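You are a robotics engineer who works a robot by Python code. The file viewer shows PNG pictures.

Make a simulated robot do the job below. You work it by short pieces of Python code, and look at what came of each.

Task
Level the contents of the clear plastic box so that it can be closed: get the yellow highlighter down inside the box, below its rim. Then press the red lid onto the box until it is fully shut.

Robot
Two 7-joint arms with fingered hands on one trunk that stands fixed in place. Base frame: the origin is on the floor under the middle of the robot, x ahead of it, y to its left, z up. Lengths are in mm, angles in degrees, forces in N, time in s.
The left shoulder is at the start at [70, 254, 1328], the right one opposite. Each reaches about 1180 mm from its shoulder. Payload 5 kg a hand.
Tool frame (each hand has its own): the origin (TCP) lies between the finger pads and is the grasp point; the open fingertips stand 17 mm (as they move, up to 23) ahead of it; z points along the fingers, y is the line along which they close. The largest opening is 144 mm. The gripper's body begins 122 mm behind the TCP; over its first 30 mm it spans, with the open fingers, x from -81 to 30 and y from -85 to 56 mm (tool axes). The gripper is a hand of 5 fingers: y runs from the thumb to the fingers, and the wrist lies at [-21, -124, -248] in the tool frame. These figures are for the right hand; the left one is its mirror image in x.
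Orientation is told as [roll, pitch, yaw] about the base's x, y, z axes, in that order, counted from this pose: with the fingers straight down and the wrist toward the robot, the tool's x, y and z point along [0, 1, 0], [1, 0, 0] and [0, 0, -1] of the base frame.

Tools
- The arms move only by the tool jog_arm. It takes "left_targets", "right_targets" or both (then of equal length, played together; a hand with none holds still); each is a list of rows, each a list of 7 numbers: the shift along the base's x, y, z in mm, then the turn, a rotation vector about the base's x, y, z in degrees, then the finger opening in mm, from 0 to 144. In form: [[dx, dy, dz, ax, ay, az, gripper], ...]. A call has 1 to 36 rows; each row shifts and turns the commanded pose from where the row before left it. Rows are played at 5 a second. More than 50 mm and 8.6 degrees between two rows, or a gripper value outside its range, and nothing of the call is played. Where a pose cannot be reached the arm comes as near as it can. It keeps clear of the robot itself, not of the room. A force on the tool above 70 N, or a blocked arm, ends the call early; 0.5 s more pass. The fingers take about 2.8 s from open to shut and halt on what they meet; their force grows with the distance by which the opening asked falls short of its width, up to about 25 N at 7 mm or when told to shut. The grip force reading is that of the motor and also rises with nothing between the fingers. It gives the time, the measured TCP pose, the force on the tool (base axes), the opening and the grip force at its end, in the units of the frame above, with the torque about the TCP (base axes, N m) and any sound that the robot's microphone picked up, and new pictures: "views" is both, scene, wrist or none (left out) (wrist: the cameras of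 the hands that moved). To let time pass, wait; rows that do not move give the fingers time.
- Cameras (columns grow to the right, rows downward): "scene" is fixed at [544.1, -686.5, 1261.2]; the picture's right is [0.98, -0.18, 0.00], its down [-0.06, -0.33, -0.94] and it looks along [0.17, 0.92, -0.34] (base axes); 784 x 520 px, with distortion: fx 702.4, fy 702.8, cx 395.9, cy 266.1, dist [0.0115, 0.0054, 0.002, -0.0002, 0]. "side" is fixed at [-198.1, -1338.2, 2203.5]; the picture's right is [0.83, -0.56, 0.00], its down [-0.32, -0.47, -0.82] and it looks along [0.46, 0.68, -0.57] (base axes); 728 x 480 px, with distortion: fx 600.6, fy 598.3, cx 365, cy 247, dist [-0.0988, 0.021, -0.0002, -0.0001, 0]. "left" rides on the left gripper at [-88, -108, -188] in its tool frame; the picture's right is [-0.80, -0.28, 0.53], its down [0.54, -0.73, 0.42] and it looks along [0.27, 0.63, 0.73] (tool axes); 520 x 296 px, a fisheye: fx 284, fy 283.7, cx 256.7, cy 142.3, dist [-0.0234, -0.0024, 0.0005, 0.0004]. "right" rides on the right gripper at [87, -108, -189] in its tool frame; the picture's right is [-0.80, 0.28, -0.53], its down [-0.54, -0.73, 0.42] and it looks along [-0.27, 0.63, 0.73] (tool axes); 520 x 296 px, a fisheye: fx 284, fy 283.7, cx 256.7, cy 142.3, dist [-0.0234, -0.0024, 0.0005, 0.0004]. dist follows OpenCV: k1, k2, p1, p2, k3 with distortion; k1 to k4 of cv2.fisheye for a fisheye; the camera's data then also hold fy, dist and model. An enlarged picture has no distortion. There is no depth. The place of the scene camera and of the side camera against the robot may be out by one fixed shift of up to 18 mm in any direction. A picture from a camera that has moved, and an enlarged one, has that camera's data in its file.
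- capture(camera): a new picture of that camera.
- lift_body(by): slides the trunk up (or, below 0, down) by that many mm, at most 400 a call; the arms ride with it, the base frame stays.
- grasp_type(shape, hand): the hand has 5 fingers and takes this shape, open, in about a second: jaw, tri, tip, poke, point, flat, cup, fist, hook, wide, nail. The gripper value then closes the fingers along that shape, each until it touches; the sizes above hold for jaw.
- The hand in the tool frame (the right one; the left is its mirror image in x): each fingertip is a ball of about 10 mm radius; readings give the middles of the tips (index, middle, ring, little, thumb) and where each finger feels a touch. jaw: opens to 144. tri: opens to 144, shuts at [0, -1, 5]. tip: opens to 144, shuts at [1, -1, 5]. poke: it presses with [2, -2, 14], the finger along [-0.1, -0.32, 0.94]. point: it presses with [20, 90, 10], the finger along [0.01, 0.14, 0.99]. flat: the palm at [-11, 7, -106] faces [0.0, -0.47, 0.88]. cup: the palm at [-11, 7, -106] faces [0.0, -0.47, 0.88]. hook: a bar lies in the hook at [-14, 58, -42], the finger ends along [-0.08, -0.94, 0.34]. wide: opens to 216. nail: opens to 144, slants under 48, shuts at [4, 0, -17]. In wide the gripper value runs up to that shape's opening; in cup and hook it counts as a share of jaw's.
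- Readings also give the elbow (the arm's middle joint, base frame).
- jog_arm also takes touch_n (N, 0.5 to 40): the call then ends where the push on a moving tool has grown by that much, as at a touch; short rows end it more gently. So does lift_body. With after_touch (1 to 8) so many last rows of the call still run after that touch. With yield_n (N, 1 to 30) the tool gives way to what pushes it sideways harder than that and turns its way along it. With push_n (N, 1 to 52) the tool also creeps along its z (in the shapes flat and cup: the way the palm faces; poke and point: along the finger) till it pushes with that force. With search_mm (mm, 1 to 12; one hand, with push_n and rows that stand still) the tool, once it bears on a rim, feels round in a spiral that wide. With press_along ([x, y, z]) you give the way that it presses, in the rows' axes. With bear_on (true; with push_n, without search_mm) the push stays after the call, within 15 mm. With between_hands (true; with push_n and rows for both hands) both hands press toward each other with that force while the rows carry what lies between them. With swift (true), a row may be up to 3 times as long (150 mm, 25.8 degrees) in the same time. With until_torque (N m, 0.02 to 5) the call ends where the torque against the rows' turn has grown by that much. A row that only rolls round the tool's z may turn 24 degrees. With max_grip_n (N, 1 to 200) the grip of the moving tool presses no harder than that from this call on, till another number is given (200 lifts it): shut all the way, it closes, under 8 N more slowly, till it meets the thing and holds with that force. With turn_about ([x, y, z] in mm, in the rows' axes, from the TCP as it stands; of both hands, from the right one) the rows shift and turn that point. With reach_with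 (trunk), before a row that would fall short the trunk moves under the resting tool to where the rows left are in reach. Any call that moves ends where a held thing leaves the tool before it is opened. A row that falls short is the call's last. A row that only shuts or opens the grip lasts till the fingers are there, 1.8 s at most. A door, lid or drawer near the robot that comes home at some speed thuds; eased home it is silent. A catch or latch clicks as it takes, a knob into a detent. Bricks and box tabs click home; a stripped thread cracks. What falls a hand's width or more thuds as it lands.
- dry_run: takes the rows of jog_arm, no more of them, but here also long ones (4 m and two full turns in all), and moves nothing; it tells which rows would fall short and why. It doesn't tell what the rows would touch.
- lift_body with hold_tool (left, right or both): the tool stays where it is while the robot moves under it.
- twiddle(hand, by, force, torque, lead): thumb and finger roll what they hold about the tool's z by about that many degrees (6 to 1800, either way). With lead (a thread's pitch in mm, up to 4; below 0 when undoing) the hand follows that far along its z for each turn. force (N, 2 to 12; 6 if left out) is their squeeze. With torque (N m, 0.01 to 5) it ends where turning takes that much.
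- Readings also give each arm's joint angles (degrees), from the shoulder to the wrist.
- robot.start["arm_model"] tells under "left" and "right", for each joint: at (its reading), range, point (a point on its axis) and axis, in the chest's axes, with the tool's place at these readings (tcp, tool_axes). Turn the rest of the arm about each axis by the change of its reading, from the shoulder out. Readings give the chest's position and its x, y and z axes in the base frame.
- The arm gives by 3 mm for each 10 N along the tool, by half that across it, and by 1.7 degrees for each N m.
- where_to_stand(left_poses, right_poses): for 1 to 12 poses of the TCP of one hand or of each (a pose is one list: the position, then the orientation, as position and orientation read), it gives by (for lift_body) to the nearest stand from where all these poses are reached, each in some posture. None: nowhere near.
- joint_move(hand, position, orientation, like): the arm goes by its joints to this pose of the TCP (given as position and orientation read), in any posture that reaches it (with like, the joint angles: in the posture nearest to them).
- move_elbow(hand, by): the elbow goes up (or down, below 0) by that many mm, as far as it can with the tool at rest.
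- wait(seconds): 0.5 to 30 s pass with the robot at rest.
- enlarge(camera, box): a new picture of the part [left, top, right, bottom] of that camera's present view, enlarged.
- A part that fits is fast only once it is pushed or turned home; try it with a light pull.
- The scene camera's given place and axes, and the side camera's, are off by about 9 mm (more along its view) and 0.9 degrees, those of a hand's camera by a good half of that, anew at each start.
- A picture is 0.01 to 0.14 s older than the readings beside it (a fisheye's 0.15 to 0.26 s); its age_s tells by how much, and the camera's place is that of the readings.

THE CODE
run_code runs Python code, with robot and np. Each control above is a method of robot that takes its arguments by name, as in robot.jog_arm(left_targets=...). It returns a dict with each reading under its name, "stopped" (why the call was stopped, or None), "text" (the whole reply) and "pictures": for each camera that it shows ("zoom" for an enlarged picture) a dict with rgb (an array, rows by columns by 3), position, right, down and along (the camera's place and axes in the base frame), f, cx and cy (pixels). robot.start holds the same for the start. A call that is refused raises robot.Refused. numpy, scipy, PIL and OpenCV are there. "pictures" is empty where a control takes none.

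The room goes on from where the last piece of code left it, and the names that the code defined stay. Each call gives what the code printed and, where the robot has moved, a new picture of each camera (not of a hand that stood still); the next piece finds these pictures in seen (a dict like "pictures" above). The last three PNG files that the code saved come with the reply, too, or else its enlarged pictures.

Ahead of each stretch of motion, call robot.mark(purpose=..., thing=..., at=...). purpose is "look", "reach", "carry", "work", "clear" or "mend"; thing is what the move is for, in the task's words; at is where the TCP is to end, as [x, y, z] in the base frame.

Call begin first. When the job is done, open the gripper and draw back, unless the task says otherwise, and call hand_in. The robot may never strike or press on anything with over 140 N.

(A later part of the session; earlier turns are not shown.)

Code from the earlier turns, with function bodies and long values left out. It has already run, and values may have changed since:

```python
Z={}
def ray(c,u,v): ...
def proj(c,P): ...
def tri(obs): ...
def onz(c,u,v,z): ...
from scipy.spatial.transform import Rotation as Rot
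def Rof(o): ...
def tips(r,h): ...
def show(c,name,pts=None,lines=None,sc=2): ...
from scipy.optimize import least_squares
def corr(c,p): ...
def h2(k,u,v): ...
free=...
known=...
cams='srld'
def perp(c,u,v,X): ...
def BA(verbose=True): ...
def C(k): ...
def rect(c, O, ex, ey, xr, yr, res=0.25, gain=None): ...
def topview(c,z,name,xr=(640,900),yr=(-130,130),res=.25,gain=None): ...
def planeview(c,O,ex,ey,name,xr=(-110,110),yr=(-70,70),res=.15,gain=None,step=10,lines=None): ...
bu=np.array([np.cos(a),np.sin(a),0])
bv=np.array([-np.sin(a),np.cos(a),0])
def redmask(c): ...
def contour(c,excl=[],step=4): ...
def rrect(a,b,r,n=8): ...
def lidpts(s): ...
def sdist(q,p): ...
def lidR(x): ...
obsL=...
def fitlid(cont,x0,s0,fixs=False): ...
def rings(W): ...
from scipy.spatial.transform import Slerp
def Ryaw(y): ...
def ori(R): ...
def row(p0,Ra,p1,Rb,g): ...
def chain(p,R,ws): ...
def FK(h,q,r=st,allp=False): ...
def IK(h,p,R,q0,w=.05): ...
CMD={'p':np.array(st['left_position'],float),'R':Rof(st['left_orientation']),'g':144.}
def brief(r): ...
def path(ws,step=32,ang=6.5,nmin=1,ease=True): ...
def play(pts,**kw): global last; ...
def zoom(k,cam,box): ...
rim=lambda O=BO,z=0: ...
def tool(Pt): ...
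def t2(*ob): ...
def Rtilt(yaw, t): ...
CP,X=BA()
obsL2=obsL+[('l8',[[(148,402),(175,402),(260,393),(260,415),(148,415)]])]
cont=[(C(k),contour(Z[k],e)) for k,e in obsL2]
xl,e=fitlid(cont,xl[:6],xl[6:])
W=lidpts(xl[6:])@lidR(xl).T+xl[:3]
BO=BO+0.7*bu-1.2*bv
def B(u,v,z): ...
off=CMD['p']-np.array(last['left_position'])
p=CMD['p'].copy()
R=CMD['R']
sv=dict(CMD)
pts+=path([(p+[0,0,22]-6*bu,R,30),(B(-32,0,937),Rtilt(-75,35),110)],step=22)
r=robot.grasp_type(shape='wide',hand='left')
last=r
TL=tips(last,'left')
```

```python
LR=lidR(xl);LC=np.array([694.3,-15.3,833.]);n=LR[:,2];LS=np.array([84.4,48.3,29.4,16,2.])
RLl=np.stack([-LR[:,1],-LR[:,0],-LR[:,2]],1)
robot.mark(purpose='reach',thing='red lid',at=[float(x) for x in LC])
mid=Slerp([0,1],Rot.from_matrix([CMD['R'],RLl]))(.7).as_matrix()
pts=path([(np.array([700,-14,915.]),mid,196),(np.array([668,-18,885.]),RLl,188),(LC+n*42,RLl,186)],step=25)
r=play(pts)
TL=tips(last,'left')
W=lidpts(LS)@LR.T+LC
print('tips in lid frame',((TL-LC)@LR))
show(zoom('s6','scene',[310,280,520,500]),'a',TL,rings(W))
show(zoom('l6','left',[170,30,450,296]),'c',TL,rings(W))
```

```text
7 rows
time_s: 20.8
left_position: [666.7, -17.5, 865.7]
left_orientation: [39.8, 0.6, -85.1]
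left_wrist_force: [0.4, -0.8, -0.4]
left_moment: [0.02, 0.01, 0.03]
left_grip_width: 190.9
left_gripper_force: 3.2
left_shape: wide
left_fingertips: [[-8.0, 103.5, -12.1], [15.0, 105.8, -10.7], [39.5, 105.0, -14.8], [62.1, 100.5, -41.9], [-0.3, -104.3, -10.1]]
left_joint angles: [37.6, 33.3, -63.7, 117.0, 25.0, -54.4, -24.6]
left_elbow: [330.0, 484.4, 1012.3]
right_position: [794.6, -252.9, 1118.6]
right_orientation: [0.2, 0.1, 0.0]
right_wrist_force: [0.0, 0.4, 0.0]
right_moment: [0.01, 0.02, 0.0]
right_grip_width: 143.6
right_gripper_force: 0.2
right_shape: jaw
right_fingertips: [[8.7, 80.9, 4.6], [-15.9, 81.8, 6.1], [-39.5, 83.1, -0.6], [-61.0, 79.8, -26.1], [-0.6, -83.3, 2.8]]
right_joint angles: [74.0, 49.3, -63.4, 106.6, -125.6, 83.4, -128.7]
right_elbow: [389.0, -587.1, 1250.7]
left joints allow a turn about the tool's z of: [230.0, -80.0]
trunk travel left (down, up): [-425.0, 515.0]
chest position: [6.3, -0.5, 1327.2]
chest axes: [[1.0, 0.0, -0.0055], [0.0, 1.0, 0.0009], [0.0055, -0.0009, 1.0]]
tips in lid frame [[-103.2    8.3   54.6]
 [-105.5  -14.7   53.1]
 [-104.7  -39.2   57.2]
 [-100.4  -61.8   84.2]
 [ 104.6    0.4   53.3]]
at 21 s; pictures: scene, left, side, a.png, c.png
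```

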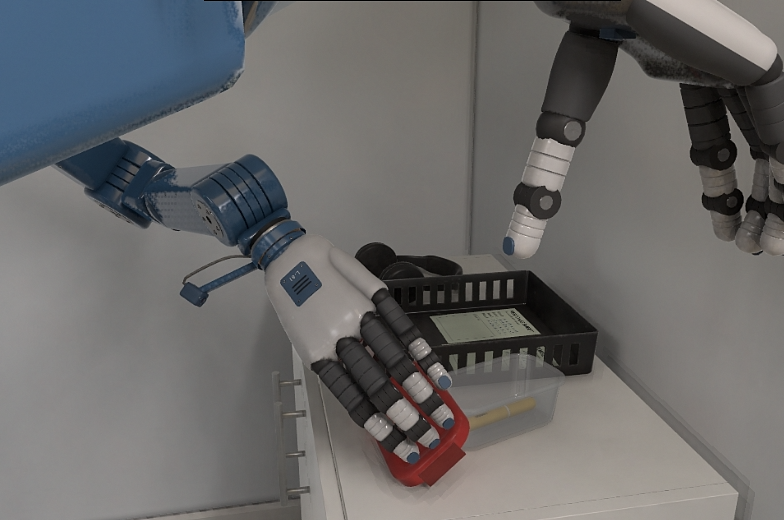

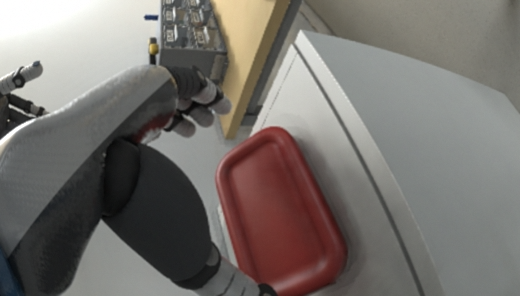

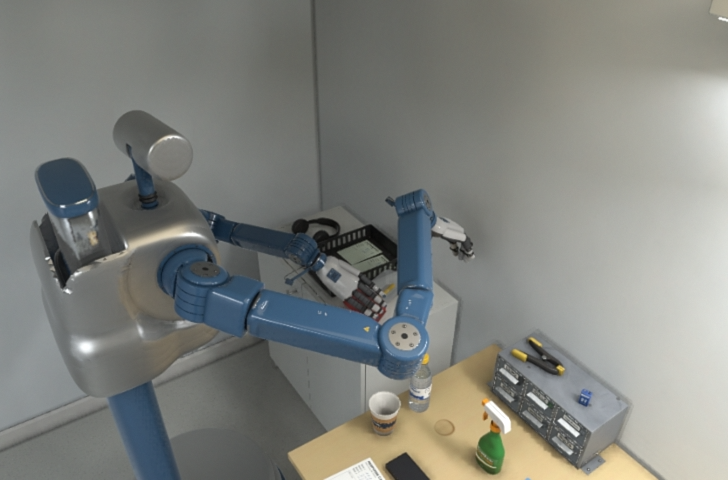

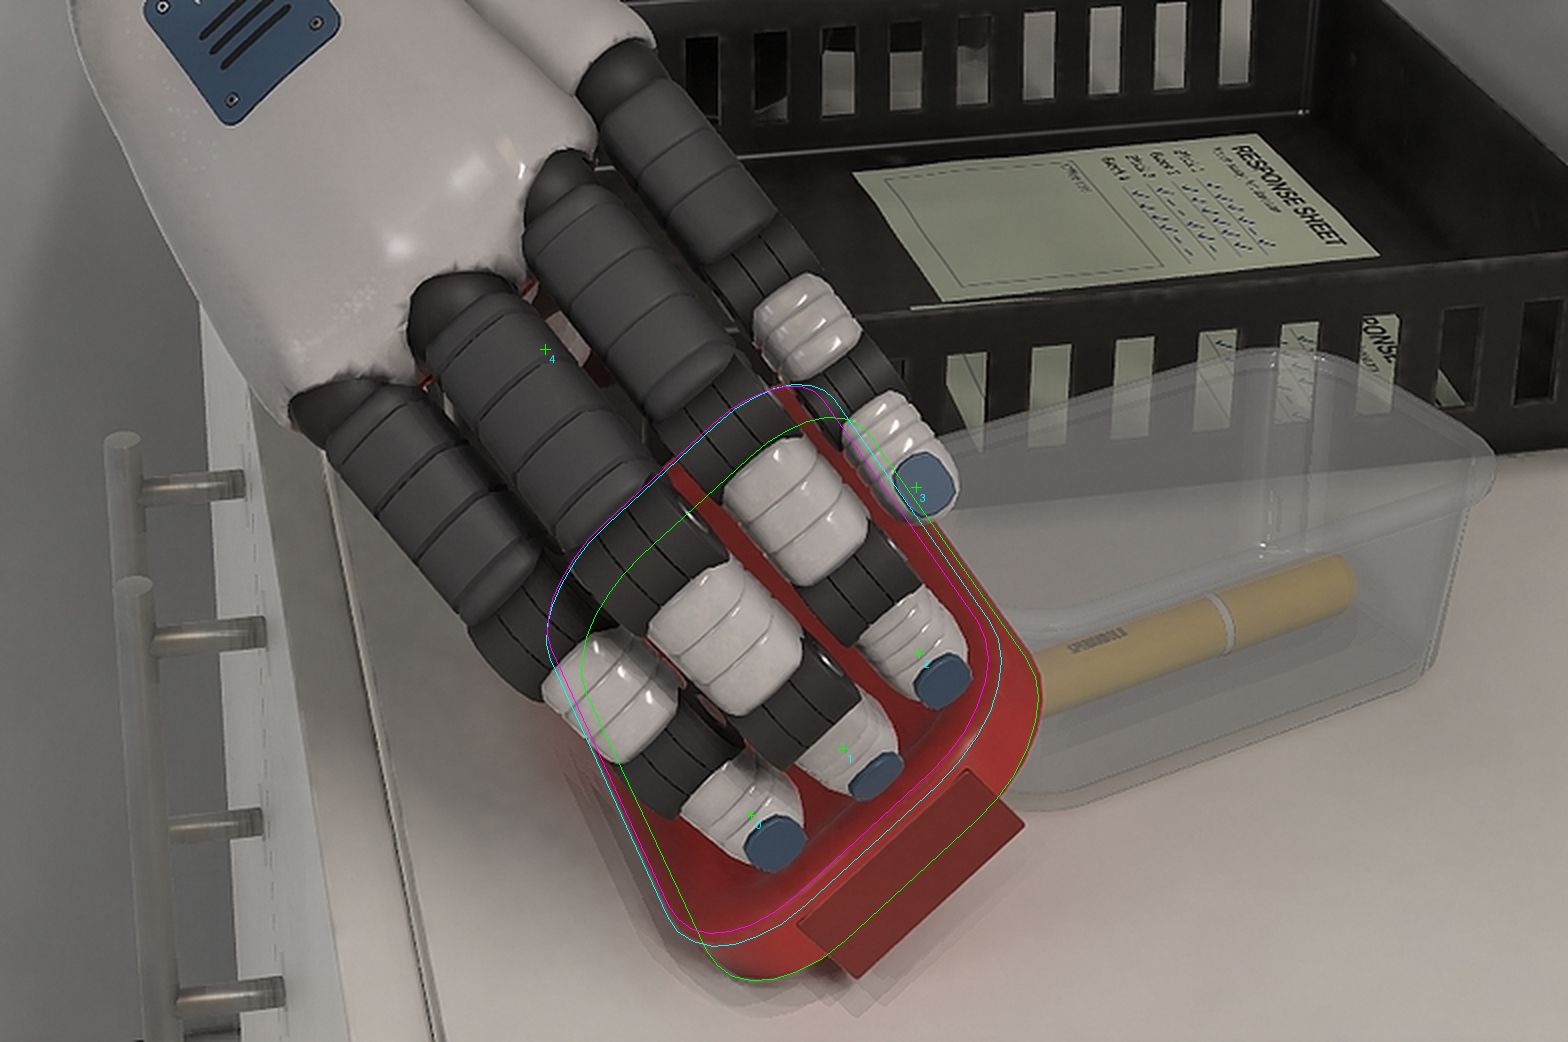

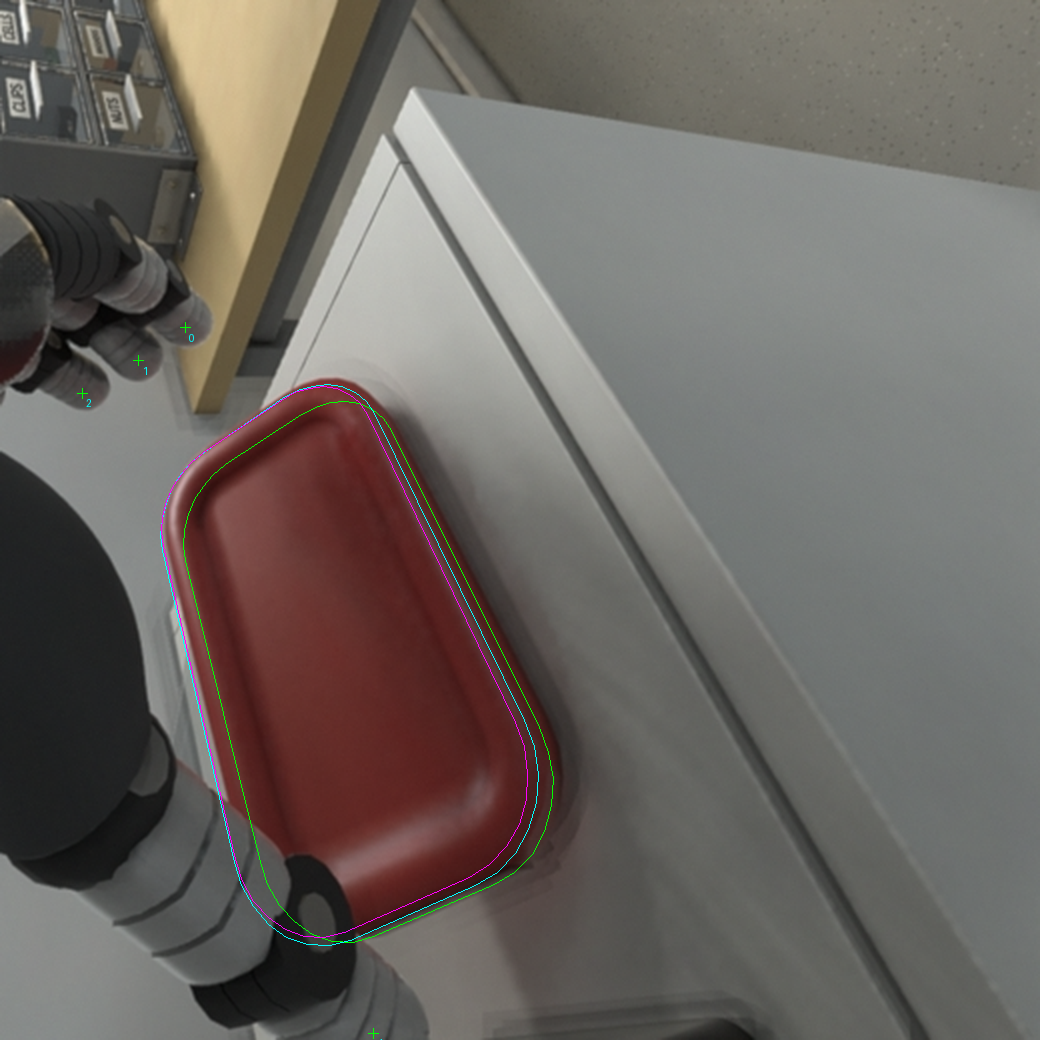

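```python
Z['s11']=Z['s6'];Z['l11']=Z['l6'];TL11=TL.copy()
free['C5']=[h2('l8',478,198),h2('l11',402,162)]
free['C6']=[h2('l8',526,143),h2('l11',413,89)]
free['C7']=[h2('l8',459,169),h2('l11',386,136)]
free['tab2']=[h2('l1',573,708),h2('l7',872,694),h2('l10',731,687),h2('l9',476,458)]
free['tab'].append(h2('s11',1025,826))
zoom('s12','scene',[460,230,610,400])
Th=np.array([839.2,27.2,913.6])+np.array([[-0.1,29.8,5.4],[0.1,-33.3,3.4]])@Rof([-0.1,0.1,18.8]).T
known2=known+[(Th[0],h2('s12',869,607)),(Th[1],h2('s12',620,668)),(TL11[0],h2('s11',756,820)),(TL11[1],h2('s11',851,748)),(TL11[2],h2('s11',922,657)),(TL11[0],h2('l11',186,322)),(TL11[1],h2('l11',138,355)),(TL11[2],h2('l11',84,385))]
obsL3=obsL2+[('l11',[[(0,330),(110,370),(190,440),(190,520),(0,520)]]),('l10',[[(360,330),(520,300),(520,360),(360,360)]])]
conts={k:contour(Z[k],e,step=14) for k,e in obsL3}
poseid={'l1':0,'l2':0,'l3':0,'l4':0,'l7':1,'l8':1,'l9':1,'l10':2,'l11':3}
def BA2():
    names=list(free);nN=len(names)
    x0=np.concatenate([np.concatenate([CP[k] for k in cams]),np.zeros(24),xl]+[tri([(C(k),u,v) for k,u,v in free[n_]])[0] for n_ in names])
    def res(x,ret=False):
        cp={k:x[6*i:6*i+6] for i,k in enumerate(cams)};cc={};pe=x[24:48].reshape(4,6);lx=x[48:59]
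        def Cc(k,own=False):
            if (k,own) not in cc: cc[k,own]=corr(Z[k],cp[k[0]]+(pe[poseid[k]] if k in poseid and not own else 0))
            return cc[k,own]
        r=[];Xx={n_:x[59+3*i:62+3*i] for i,n_ in enumerate(names)};info=[]
        for n_ in names:
            for k,u,v in free[n_]:
                e=perp(Cc(k),u,v,Xx[n_]);r+=list(e/(1.2 if k[0]=='d' or k[1:]=='0' else .6));info.append((n_,k,e))
        for Xk,(k,u,v) in known2:
            e=perp(Cc(k,True),u,v,Xk);r+=list(e/1.1);info.append(('tip',k,e))
        for k in cams:
            r+=list(cp[k]/(np.array([12,12,15,.8,.8,.8]) if k in'sd' else np.array([4,4,5,.6,.6,.6])))
        r+=list((pe/np.array([.6,.6,.6,.15,.15,.15])).ravel())
        for a in['C2','C3','C4','C5','C6','C7']: r.append((Xx[a][2]-Xx['C1'][2])/.7)
        for a in['A2','A3','A4','B2','B3','B1','B4']: r.append((Xx[a][2]-Xx['A1'][2])/1.2)
        Wl=lidpts(lx[6:])@lidR(lx).T+lx[:3]
        r.append((Wl[:32,2].min()-Xx['C1'][2])/1.);r.append(lx[4]/.3)
        for k,p in conts.items():
            c=Cc(k);sc=((lx[:3]-c['position'])@c['along'])/c['f'];e=(sdist(proj(c,Wl),p)+.5)*sc;r+=list(e/1.2);info.append(('lid',k,np.median(np.abs(e))))
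        if ret: return cp,Xx,info,lx,pe
        return np.array(r)
    s=least_squares(res,x0,loss='cauchy',f_scale=2,max_nfev=25)
    cp,Xx,info,lx,pe=res(s.x,True);print(s.cost)
    for k in cp: print(k,np.round(cp[k],2).tolist())
    print(np.round(pe,2).tolist());print(np.round(lx,2).tolist())
    print({k:v.round(1).tolist() for k,v in Xx.items()})
    print([(a,b,round(float(np.linalg.norm(e)),1)) for a,b,e in info if np.linalg.norm(e)>.9 or a=='lid'])
    return cp,Xx,lx
CP2,X2,xl2=BA2()
```

```text
246.70330477097315
s [-2.86, 3.1, -3.18, 0.65, 0.26, 0.51]
r [2.75, -6.17, -2.67, 0.76, 0.82, 0.18]
l [4.74, -1.23, -1.03, -0.68, 0.24, -0.7]
d [-0.17, 9.23, 0.68, -0.5, -0.29, -0.43]
[[0.24, -0.1, 0.04, -0.11, 0.08, 0.12], [0.55, 0.17, 0.31, -0.01, 0.12, -0.31], [-1.54, 0.39, 0.02, -0.08, -0.15, -0.02], [-0.39, 0.07, -2.74, -0.0, -0.28, 0.01]]
[693.51, -15.2, 832.87, -39.39, -0.73, 94.92, 84.06, 48.1, 29.35, 15.01, 0.36]
{'A1': [943.4, 235.6, 805.7], 'A2': [940.1, 339.3, 806.1], 'A3': [792.1, 334.4, 806.1], 'A4': [796.5, 230.7, 806.0], 'B2': [932.9, 220.7, 805.6], 'B3': [785.2, 228.7, 805.6], 'C1': [999.1, -158.9, 801.2], 'C2': [998.7, -142.1, 801.3], 'C3': [997.7, 638.7, 801.4], 'C4': [596.9, 236.1, 800.9], 'white': [861.7, -29.3, 869.3], 'ring': [834.1, 44.4, 871.2], 'tab': [725.5, -97.5, 841.1], 'B1': [925.7, 116.8, 806.3], 'B4': [779.5, 123.4, 805.8], 'white2': [735.4, -8.1, 882.1], 'C5': [599.8, -143.4, 801.2], 'C6': [580.2, -157.4, 800.8], 'C7': [600.3, -160.4, 801.2], 'tab2': [710.7, 70.5, 841.8]}
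[('A1', 'l3', 1.3), ('A4', 'd1', 1.4), ('A4', 'd2', 2.1), ('C2', 'd1', 1.3), ('ring', 'd1', 1.2), ('tip', 's4', 1.4), ('tip', 's4', 0.9), ('tip', 's4', 1.5), ('tip', 'd2', 1.2), ('tip', 'd2', 1.0), ('tip', 'l2', 2.4), ('tip', 'l2', 2.5), ('tip', 'l2', 2.5), ('tip', 's12', 1.1), ('tip', 's11', 1.3), ('tip', 's11', 1.1), ('tip', 'l11', 1.1), ('tip', 'l11', 1.3), ('lid', 's3', 0.2), ('lid', 'r1', 0.2), ('lid', 'l1', 0.2), ('lid', 'd1', 0.3), ('lid', 'l3', 0.2), ('lid', 'l8', 0.3), ('lid', 'l11', 1.0), ('lid', 'l10', 0.3)]
at 21 s; pictures: 054_zoom.png
```

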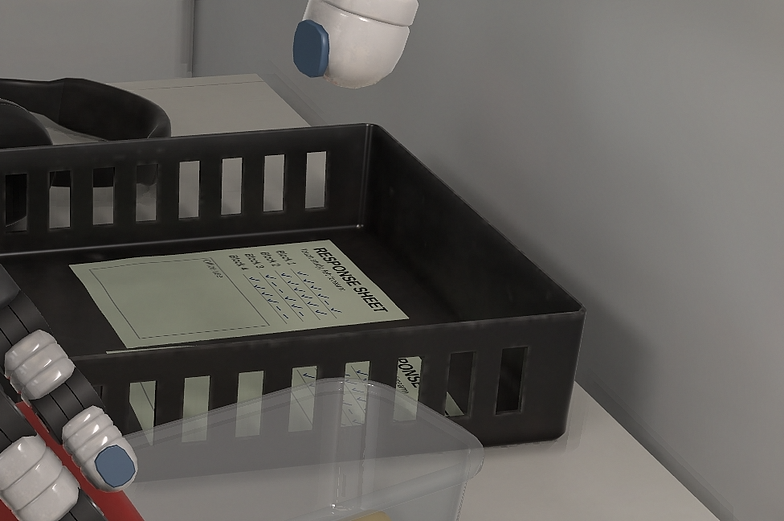

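```python
CP=CP2;X=X2;LC=np.array([693.5,-15.2,832.9]);LR=Rot.from_euler('xyz',[-39.6,-0.3,94.9],degrees=True).as_matrix();n=LR[:,2]
RLl=np.stack([-LR[:,1],-LR[:,0],-LR[:,2]],1)
off=CMD['p']-np.array(last['left_position']);print(off)
GL=LC+n*4.5+LR[:,1]*2+LR[:,0]*0.5
robot.mark(purpose='reach',thing='red lid',at=[float(x) for x in GL])
pts=path([(GL+off*.5+n*18,RLl,184),(GL+off*.5,RLl,184)],step=10)
r=play(pts,touch_n=4)
TL=tips(last,'left')
W=lidpts(LS)@LR.T+LC
print('tips in lid frame',((TL-LC)@LR))
show(zoom('s6','scene',[330,330,510,510]),'a',TL,rings(W))
show(zoom('l6','left',[170,50,420,296]),'c',TL,rings(W))
```

```text
[ 0.8 -0.3 -0.5]
5 rows
time_s: 22.7
left_position: [689.9, -15.5, 836.2]
left_orientation: [39.6, 0.2, -85.3]
left_wrist_force: [-0.6, 0.4, 0.8]
left_moment: [-0.01, 0.02, -0.01]
left_grip_width: 184.9
left_gripper_force: 0.1
left_shape: wide
left_fingertips: [[-8.6, 102.0, -8.6], [15.7, 102.5, -8.8], [38.7, 103.0, -14.5], [62.3, 98.3, -41.7], [-0.5, -103.9, -9.9]]
left_joint angles: [37.4, 32.7, -64.2, 111.9, 25.9, -49.8, -26.4]
left_elbow: [331.1, 479.3, 1012.5]
right_position: [794.5, -253.0, 1118.7]
right_orientation: [0.2, 0.1, 0.0]
right_wrist_force: [0.3, -0.9, -0.5]
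right_moment: [0.01, -0.01, -0.04]
right_grip_width: 143.6
right_gripper_force: 0.0
right_shape: jaw
right_fingertips: [[8.7, 80.9, 4.6], [-15.9, 81.8, 6.1], [-39.5, 83.1, -0.6], [-61.0, 79.8, -26.1], [-0.6, -83.3, 2.8]]
right_joint angles: [74.0, 49.3, -63.4, 106.6, -125.6, 83.4, -128.7]
right_elbow: [389.0, -587.1, 1250.7]
left joints allow a turn about the tool's z of: [230.0, -80.0]
trunk travel left (down, up): [-425.0, 515.0]
chest position: [6.4, -0.5, 1327.2]
chest axes: [[1.0, 0.0, -0.0056], [0.0, 1.0, 0.0009], [0.0056, -0.0009, 1.0]]
tips in lid frame [[-101.9    9.4   13.8]
 [-102.5  -14.9   14. ]
 [-103.   -37.9   19.7]
 [ -98.2  -61.5   46.9]
 [ 104.     1.    14.4]]
at 23 s; pictures: scene, left, side, a.png, c.png
```

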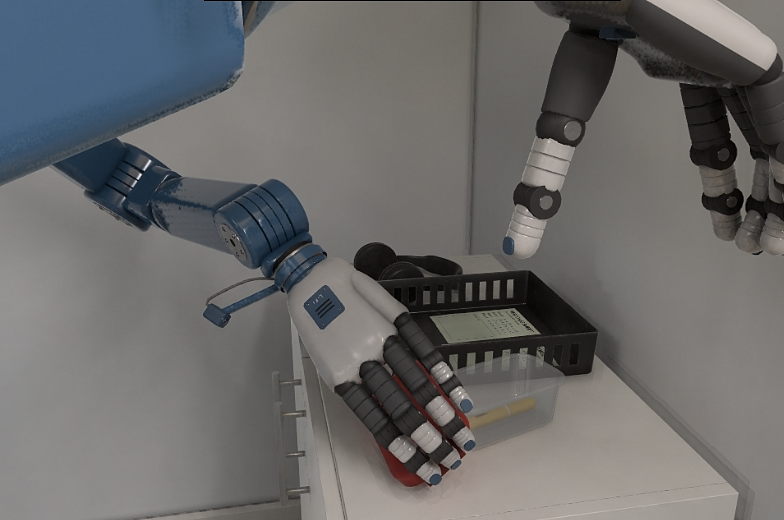

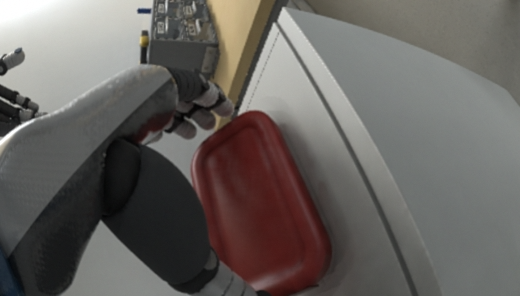

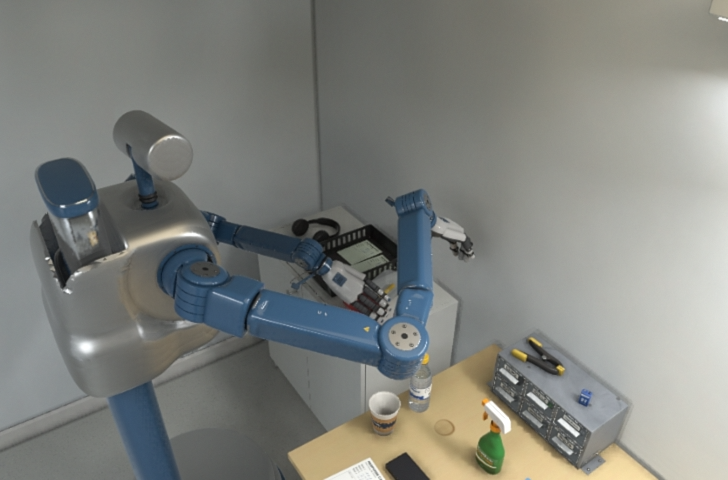

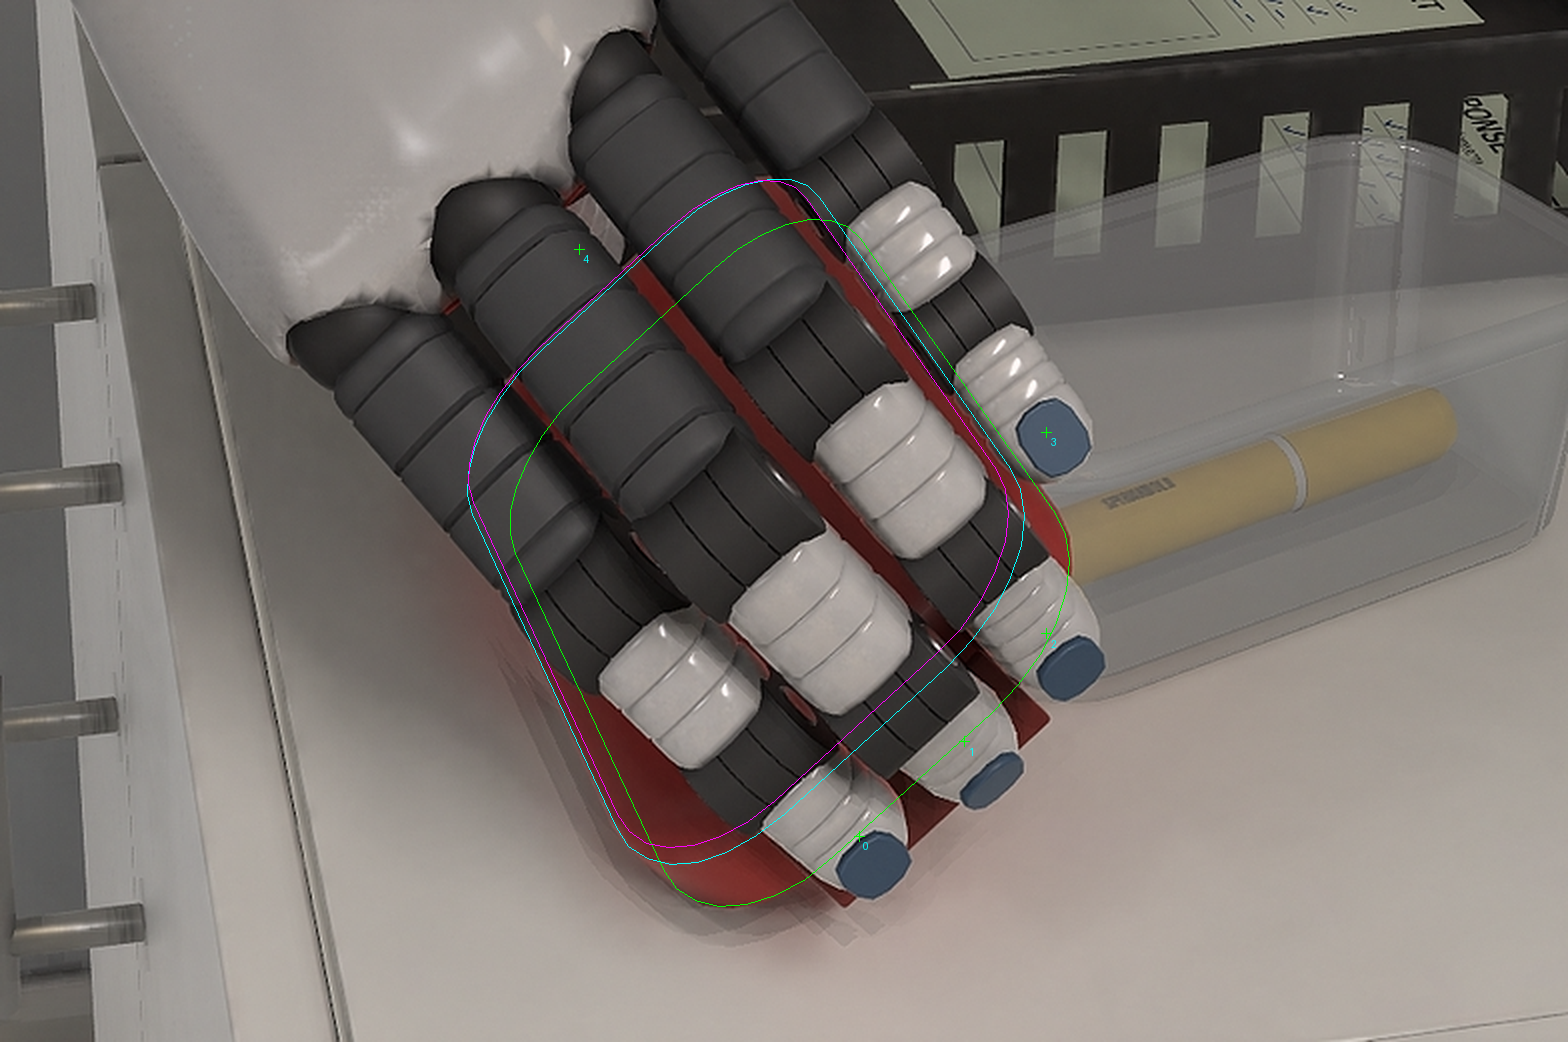

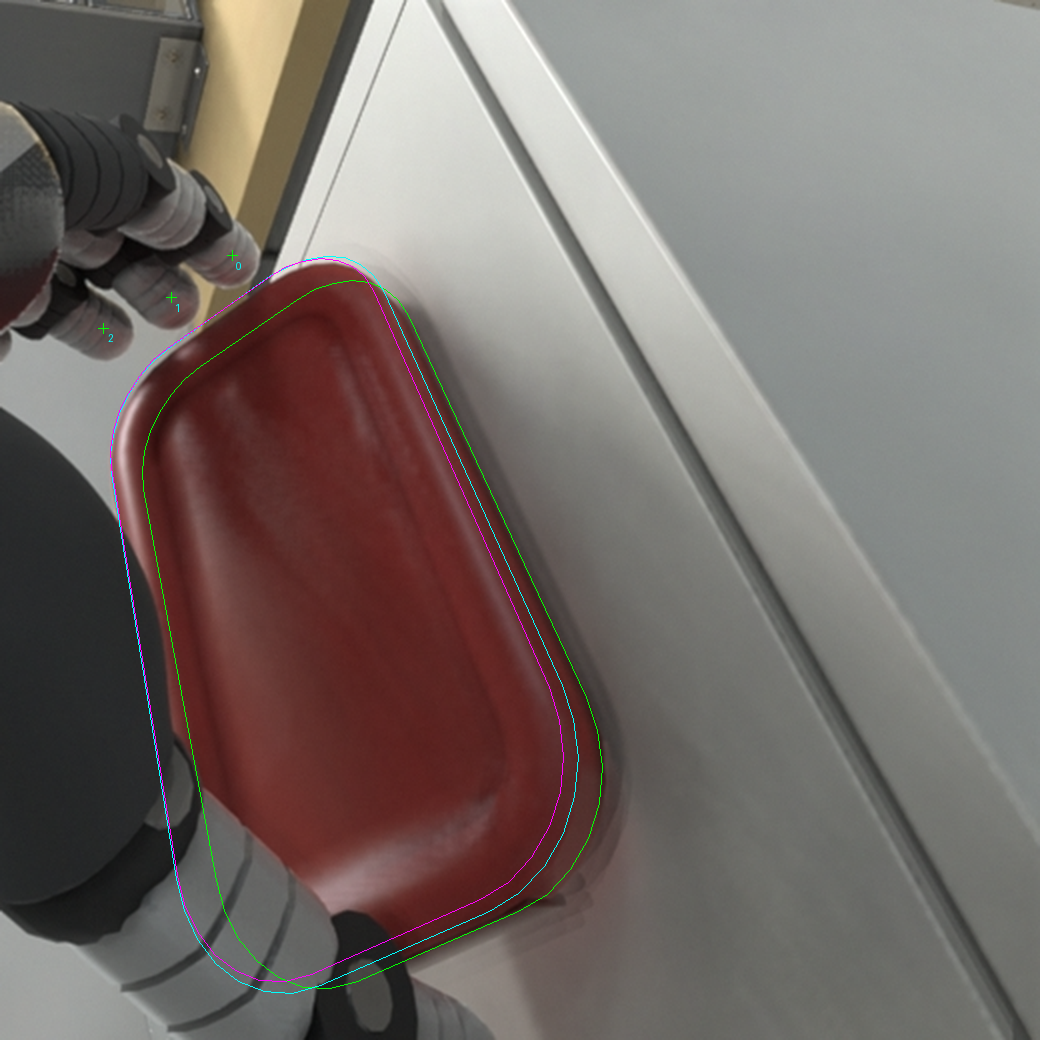

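```python
p=CMD['p'].copy();R=CMD['R']
r=play([(p+.5*LR[:,1]*1,R,174),(p+LR[:,1]*1,R,162),(p+LR[:,1]*1,R,162),(p+LR[:,1]*1,R,162)],max_grip_n=14)
TL=tips(last,'left')
print('tips in lid frame',((TL-LC)@LR))
show(zoom('s6','scene',[330,330,510,510]),'a',TL,rings(W))
show(zoom('l6','left',[170,50,420,296]),'c',TL,rings(W))
```

```text
4 rows
time_s: 24.8
left_position: [687.5, -14.9, 836.4]
left_orientation: [39.6, 0.2, -85.4]
left_wrist_force: [-0.2, -0.3, 1.6]
left_mean force: [-0.21, -0.11, 0.87]
left_moment: [0.02, 0.06, -0.03]
left_grip_width: 167.9
left_gripper_force: 14.7
left_shape: wide
left_fingertips: [[-7.1, 93.6, -3.3], [15.3, 94.2, -1.4], [39.3, 89.1, -3.3], [60.8, 84.9, -29.6], [0.6, -92.9, -4.3]]
left_touch: [[-7.9, 86.0, -8.5], [14.6, 84.8, -1.1], -, -, [0.4, -83.8, -3.7]]
left_joint angles: [37.3, 32.7, -64.2, 112.0, 25.8, -49.8, -26.4]
left_elbow: [331.1, 480.5, 1010.0]
right_position: [794.4, -253.0, 1118.8]
right_orientation: [0.2, 0.1, 0.0]
right_wrist_force: [0.1, 0.2, 0.9]
right_mean force: [-0.01, -0.06, 0.05]
right_moment: [0.02, 0.0, -0.01]
right_grip_width: 143.6
right_gripper_force: 0.0
right_shape: jaw
right_fingertips: [[8.7, 80.9, 4.6], [-15.9, 81.8, 6.1], [-39.5, 83.1, -0.6], [-61.0, 79.8, -26.1], [-0.6, -83.3, 2.8]]
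right_joint angles: [74.0, 49.3, -63.4, 106.6, -125.6, 83.4, -128.7]
right_elbow: [389.0, -587.1, 1250.7]
left joints allow a turn about the tool's z of: [230.0, -80.0]
trunk travel left (down, up): [-425.0, 515.0]
chest position: [6.1, -0.5, 1327.2]
chest axes: [[1.0, 0.0, -0.0054], [0.0, 1.0, 0.0009], [0.0054, -0.0009, 1.0]]
tips in lid frame [[-92.7   9.7  10.2]
 [-93.4 -12.7   8.3]
 [-88.4 -36.7  10.2]
 [-84.1 -58.2  36.5]
 [ 93.7   1.5  10.4]]
at 25 s; pictures: scene, left, side, a.png, c.png
```

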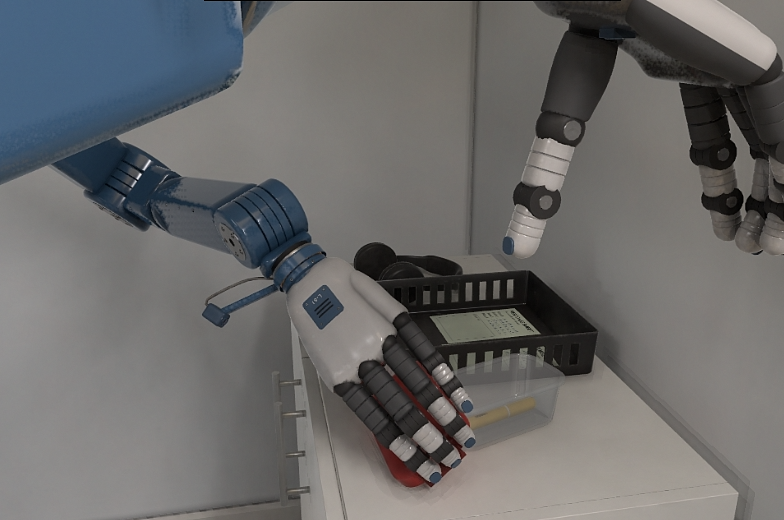

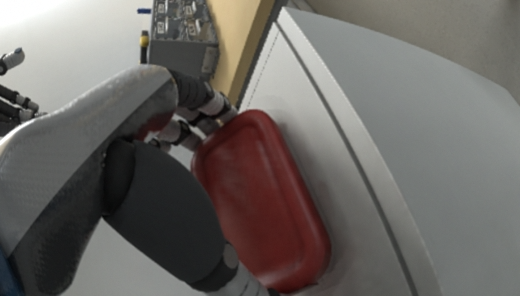

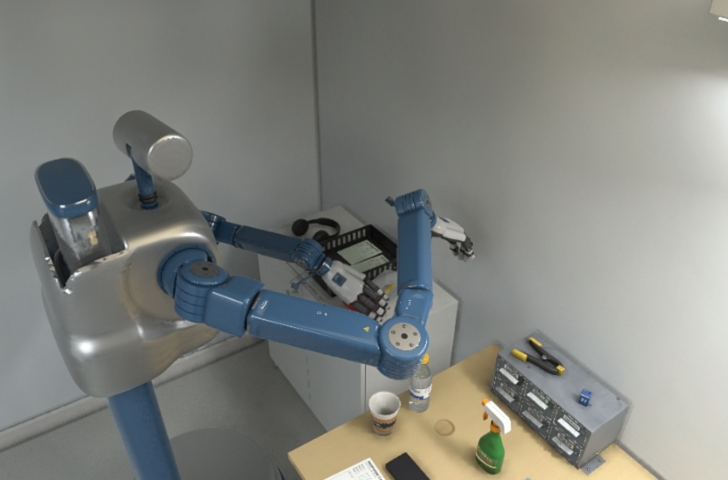

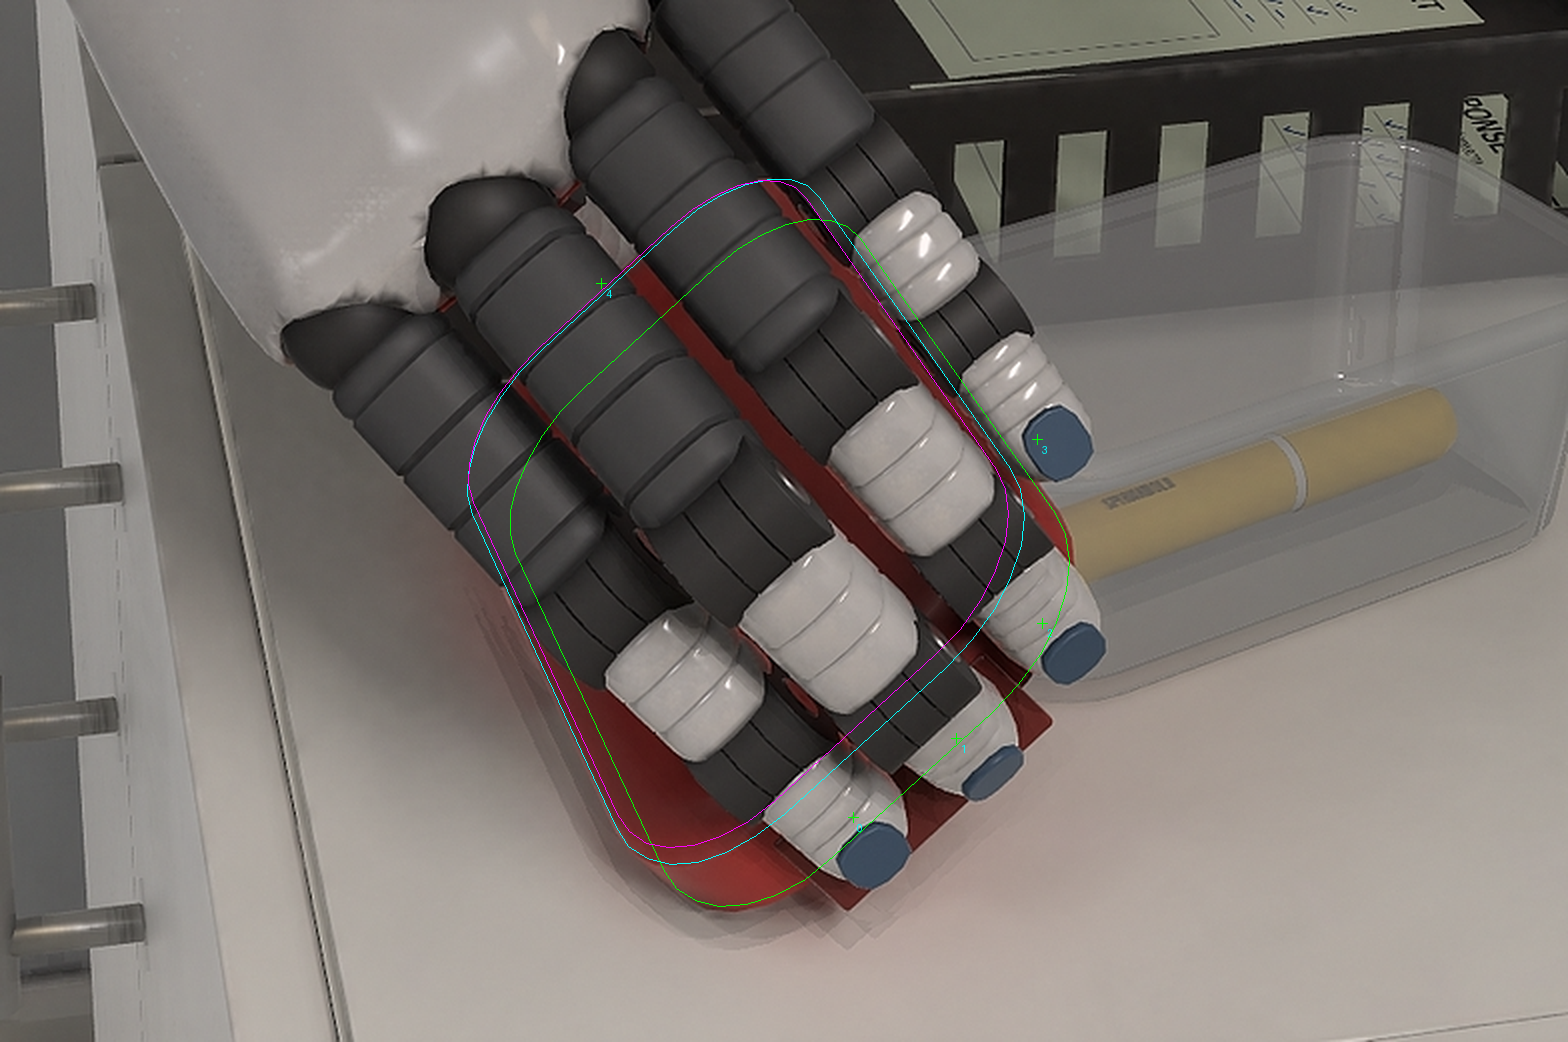

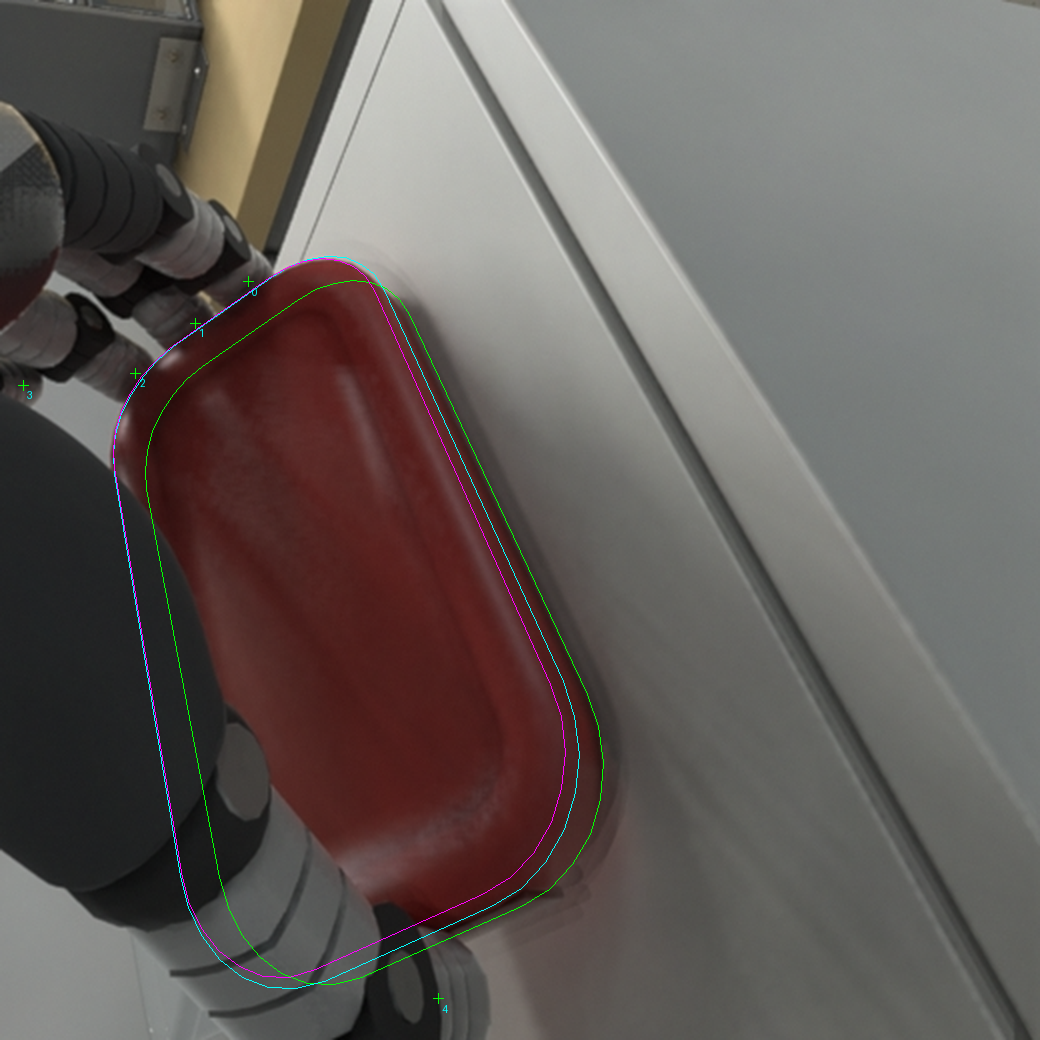

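```python
pL=np.array(last['left_position']);RLt=Rof(last['left_orientation'])
print('lid in tool',tool(LC))
p=CMD['p'].copy()
def Rlid(yaw,t): return Rof([t,0,yaw])
H2=B(0,-2.5,889)
robot.mark(purpose='carry',thing='red lid',at=[float(x) for x in B(0,-2.5,860)])
pts=path([(p+[-3,0,9],CMD['R'],162)],step=6,ease=False)
sv=dict(CMD);CMD.update(p=pts[-1][0],R=pts[-1][1])
pts+=path([(p+[-8,0,45],Rlid(-82,30),162),(np.array([700,-10,912.]),Rlid(-60,14),162),(np.array([760,0,912.]),Rlid(-10,2),162),(H2+[-4,-1,8],Rlid(15,0),162),(H2,Rlid(19,0),162)],step=16,ang=7.5)
CMD.update(sv)
print(robot.dry_run(left_targets=chain(CMD['p'],CMD['R'],pts))['text'])
r=play(pts)
```

```text
lid in tool [2.4 0.8 6.5]
every row is in reach
left fingertips at the last pose, as now bent (base frame): [[888.0, 31.0, 894.0], [880.0, 53.0, 892.0], [868.0, 74.0, 894.0], [857.0, 94.0, 921.0], [708.0, -22.0, 894.0]]
20 rows
time_s: 29.3
left_position: [795.2, 9.8, 889.5]
left_orientation: [-0.1, -0.2, 19.1]
left_wrist_force: [0.0, -0.6, -0.3]
left_moment: [-0.02, 0.03, 0.05]
left_grip_width: 165.8
left_gripper_force: 12.9
left_shape: wide
left_fingertips: [[-8.9, 93.8, -2.6], [15.2, 93.5, -0.9], [39.3, 88.3, -3.4], [60.8, 84.9, -29.6], [-1.3, -92.4, -3.1]]
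left_touch: [[-9.2, 85.6, -7.2], [15.4, 86.2, -0.6], -, -, [-0.2, -83.8, -3.4]]
left_joint angles: [40.7, 8.0, -45.6, 92.3, 1.0, -97.9, 60.4]
left_elbow: [392.2, 296.4, 989.1]
right_position: [794.5, -253.0, 1119.0]
right_orientation: [0.2, 0.1, 0.0]
right_wrist_force: [0.0, -0.5, 0.5]
right_moment: [-0.03, 0.05, 0.02]
right_grip_width: 143.6
right_gripper_force: 0.1
right_shape: jaw
right_fingertips: [[8.7, 80.9, 4.6], [-15.9, 81.8, 6.1], [-39.5, 83.1, -0.6], [-61.0, 79.8, -26.1], [-0.6, -83.3, 2.8]]
right_joint angles: [74.0, 49.3, -63.4, 106.7, -125.7, 83.5, -128.6]
right_elbow: [391.1, -588.1, 1252.4]
left joints allow a turn about the tool's z of: [180.0, -40.0]
trunk travel left (down, up): [-425.0, 515.0]
chest position: [8.2, -1.7, 1328.0]
chest axes: [[1.0, 0.0001, -0.0061], [0.0, 1.0, 0.0016], [0.0061, -0.0016, 1.0]]
at 29 s; pictures: scene, left, side
```

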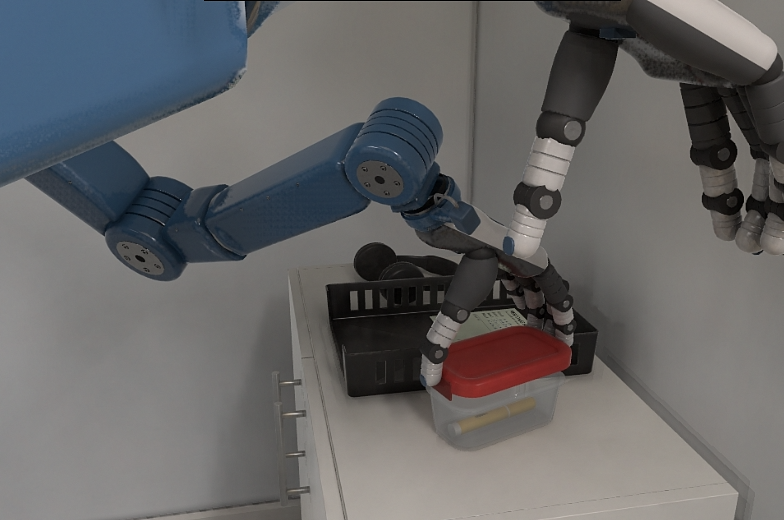

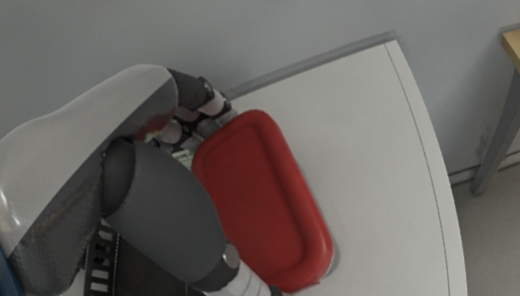

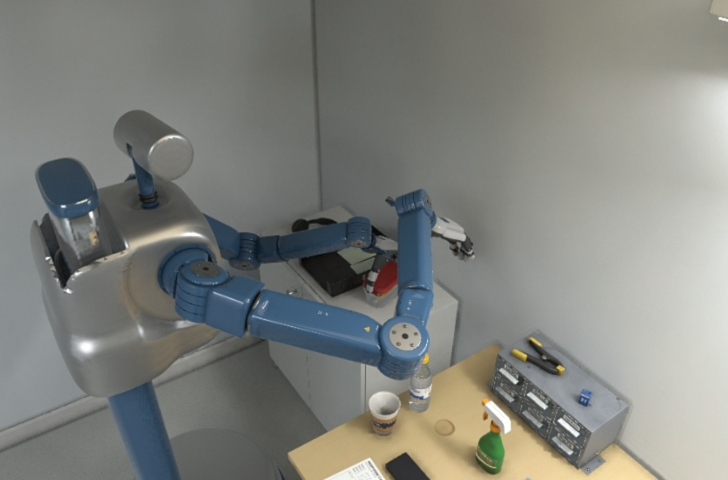

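```python
pL=np.array(last['left_position']);RLt=Rof(last['left_orientation'])
Lc=pL+RLt@np.array([2.4,.8,6.5]);Lr=Rot.from_euler('z',19.3,degrees=True).as_matrix()
W=lidpts(LS)@Lr.T+Lc
ln=[rings(W)[0],rings(W)[1],rim(BO)]
show(zoom('s13','scene',[410,320,590,460]),'a',None,ln)
show(zoom('r13','right',[0,100,110,230]),'b',None,ln)
show(zoom('l13','left',[180,90,370,296]),'c',None,ln)
```

```text
at 29 s; pictures: a.png, b.png, c.png
```

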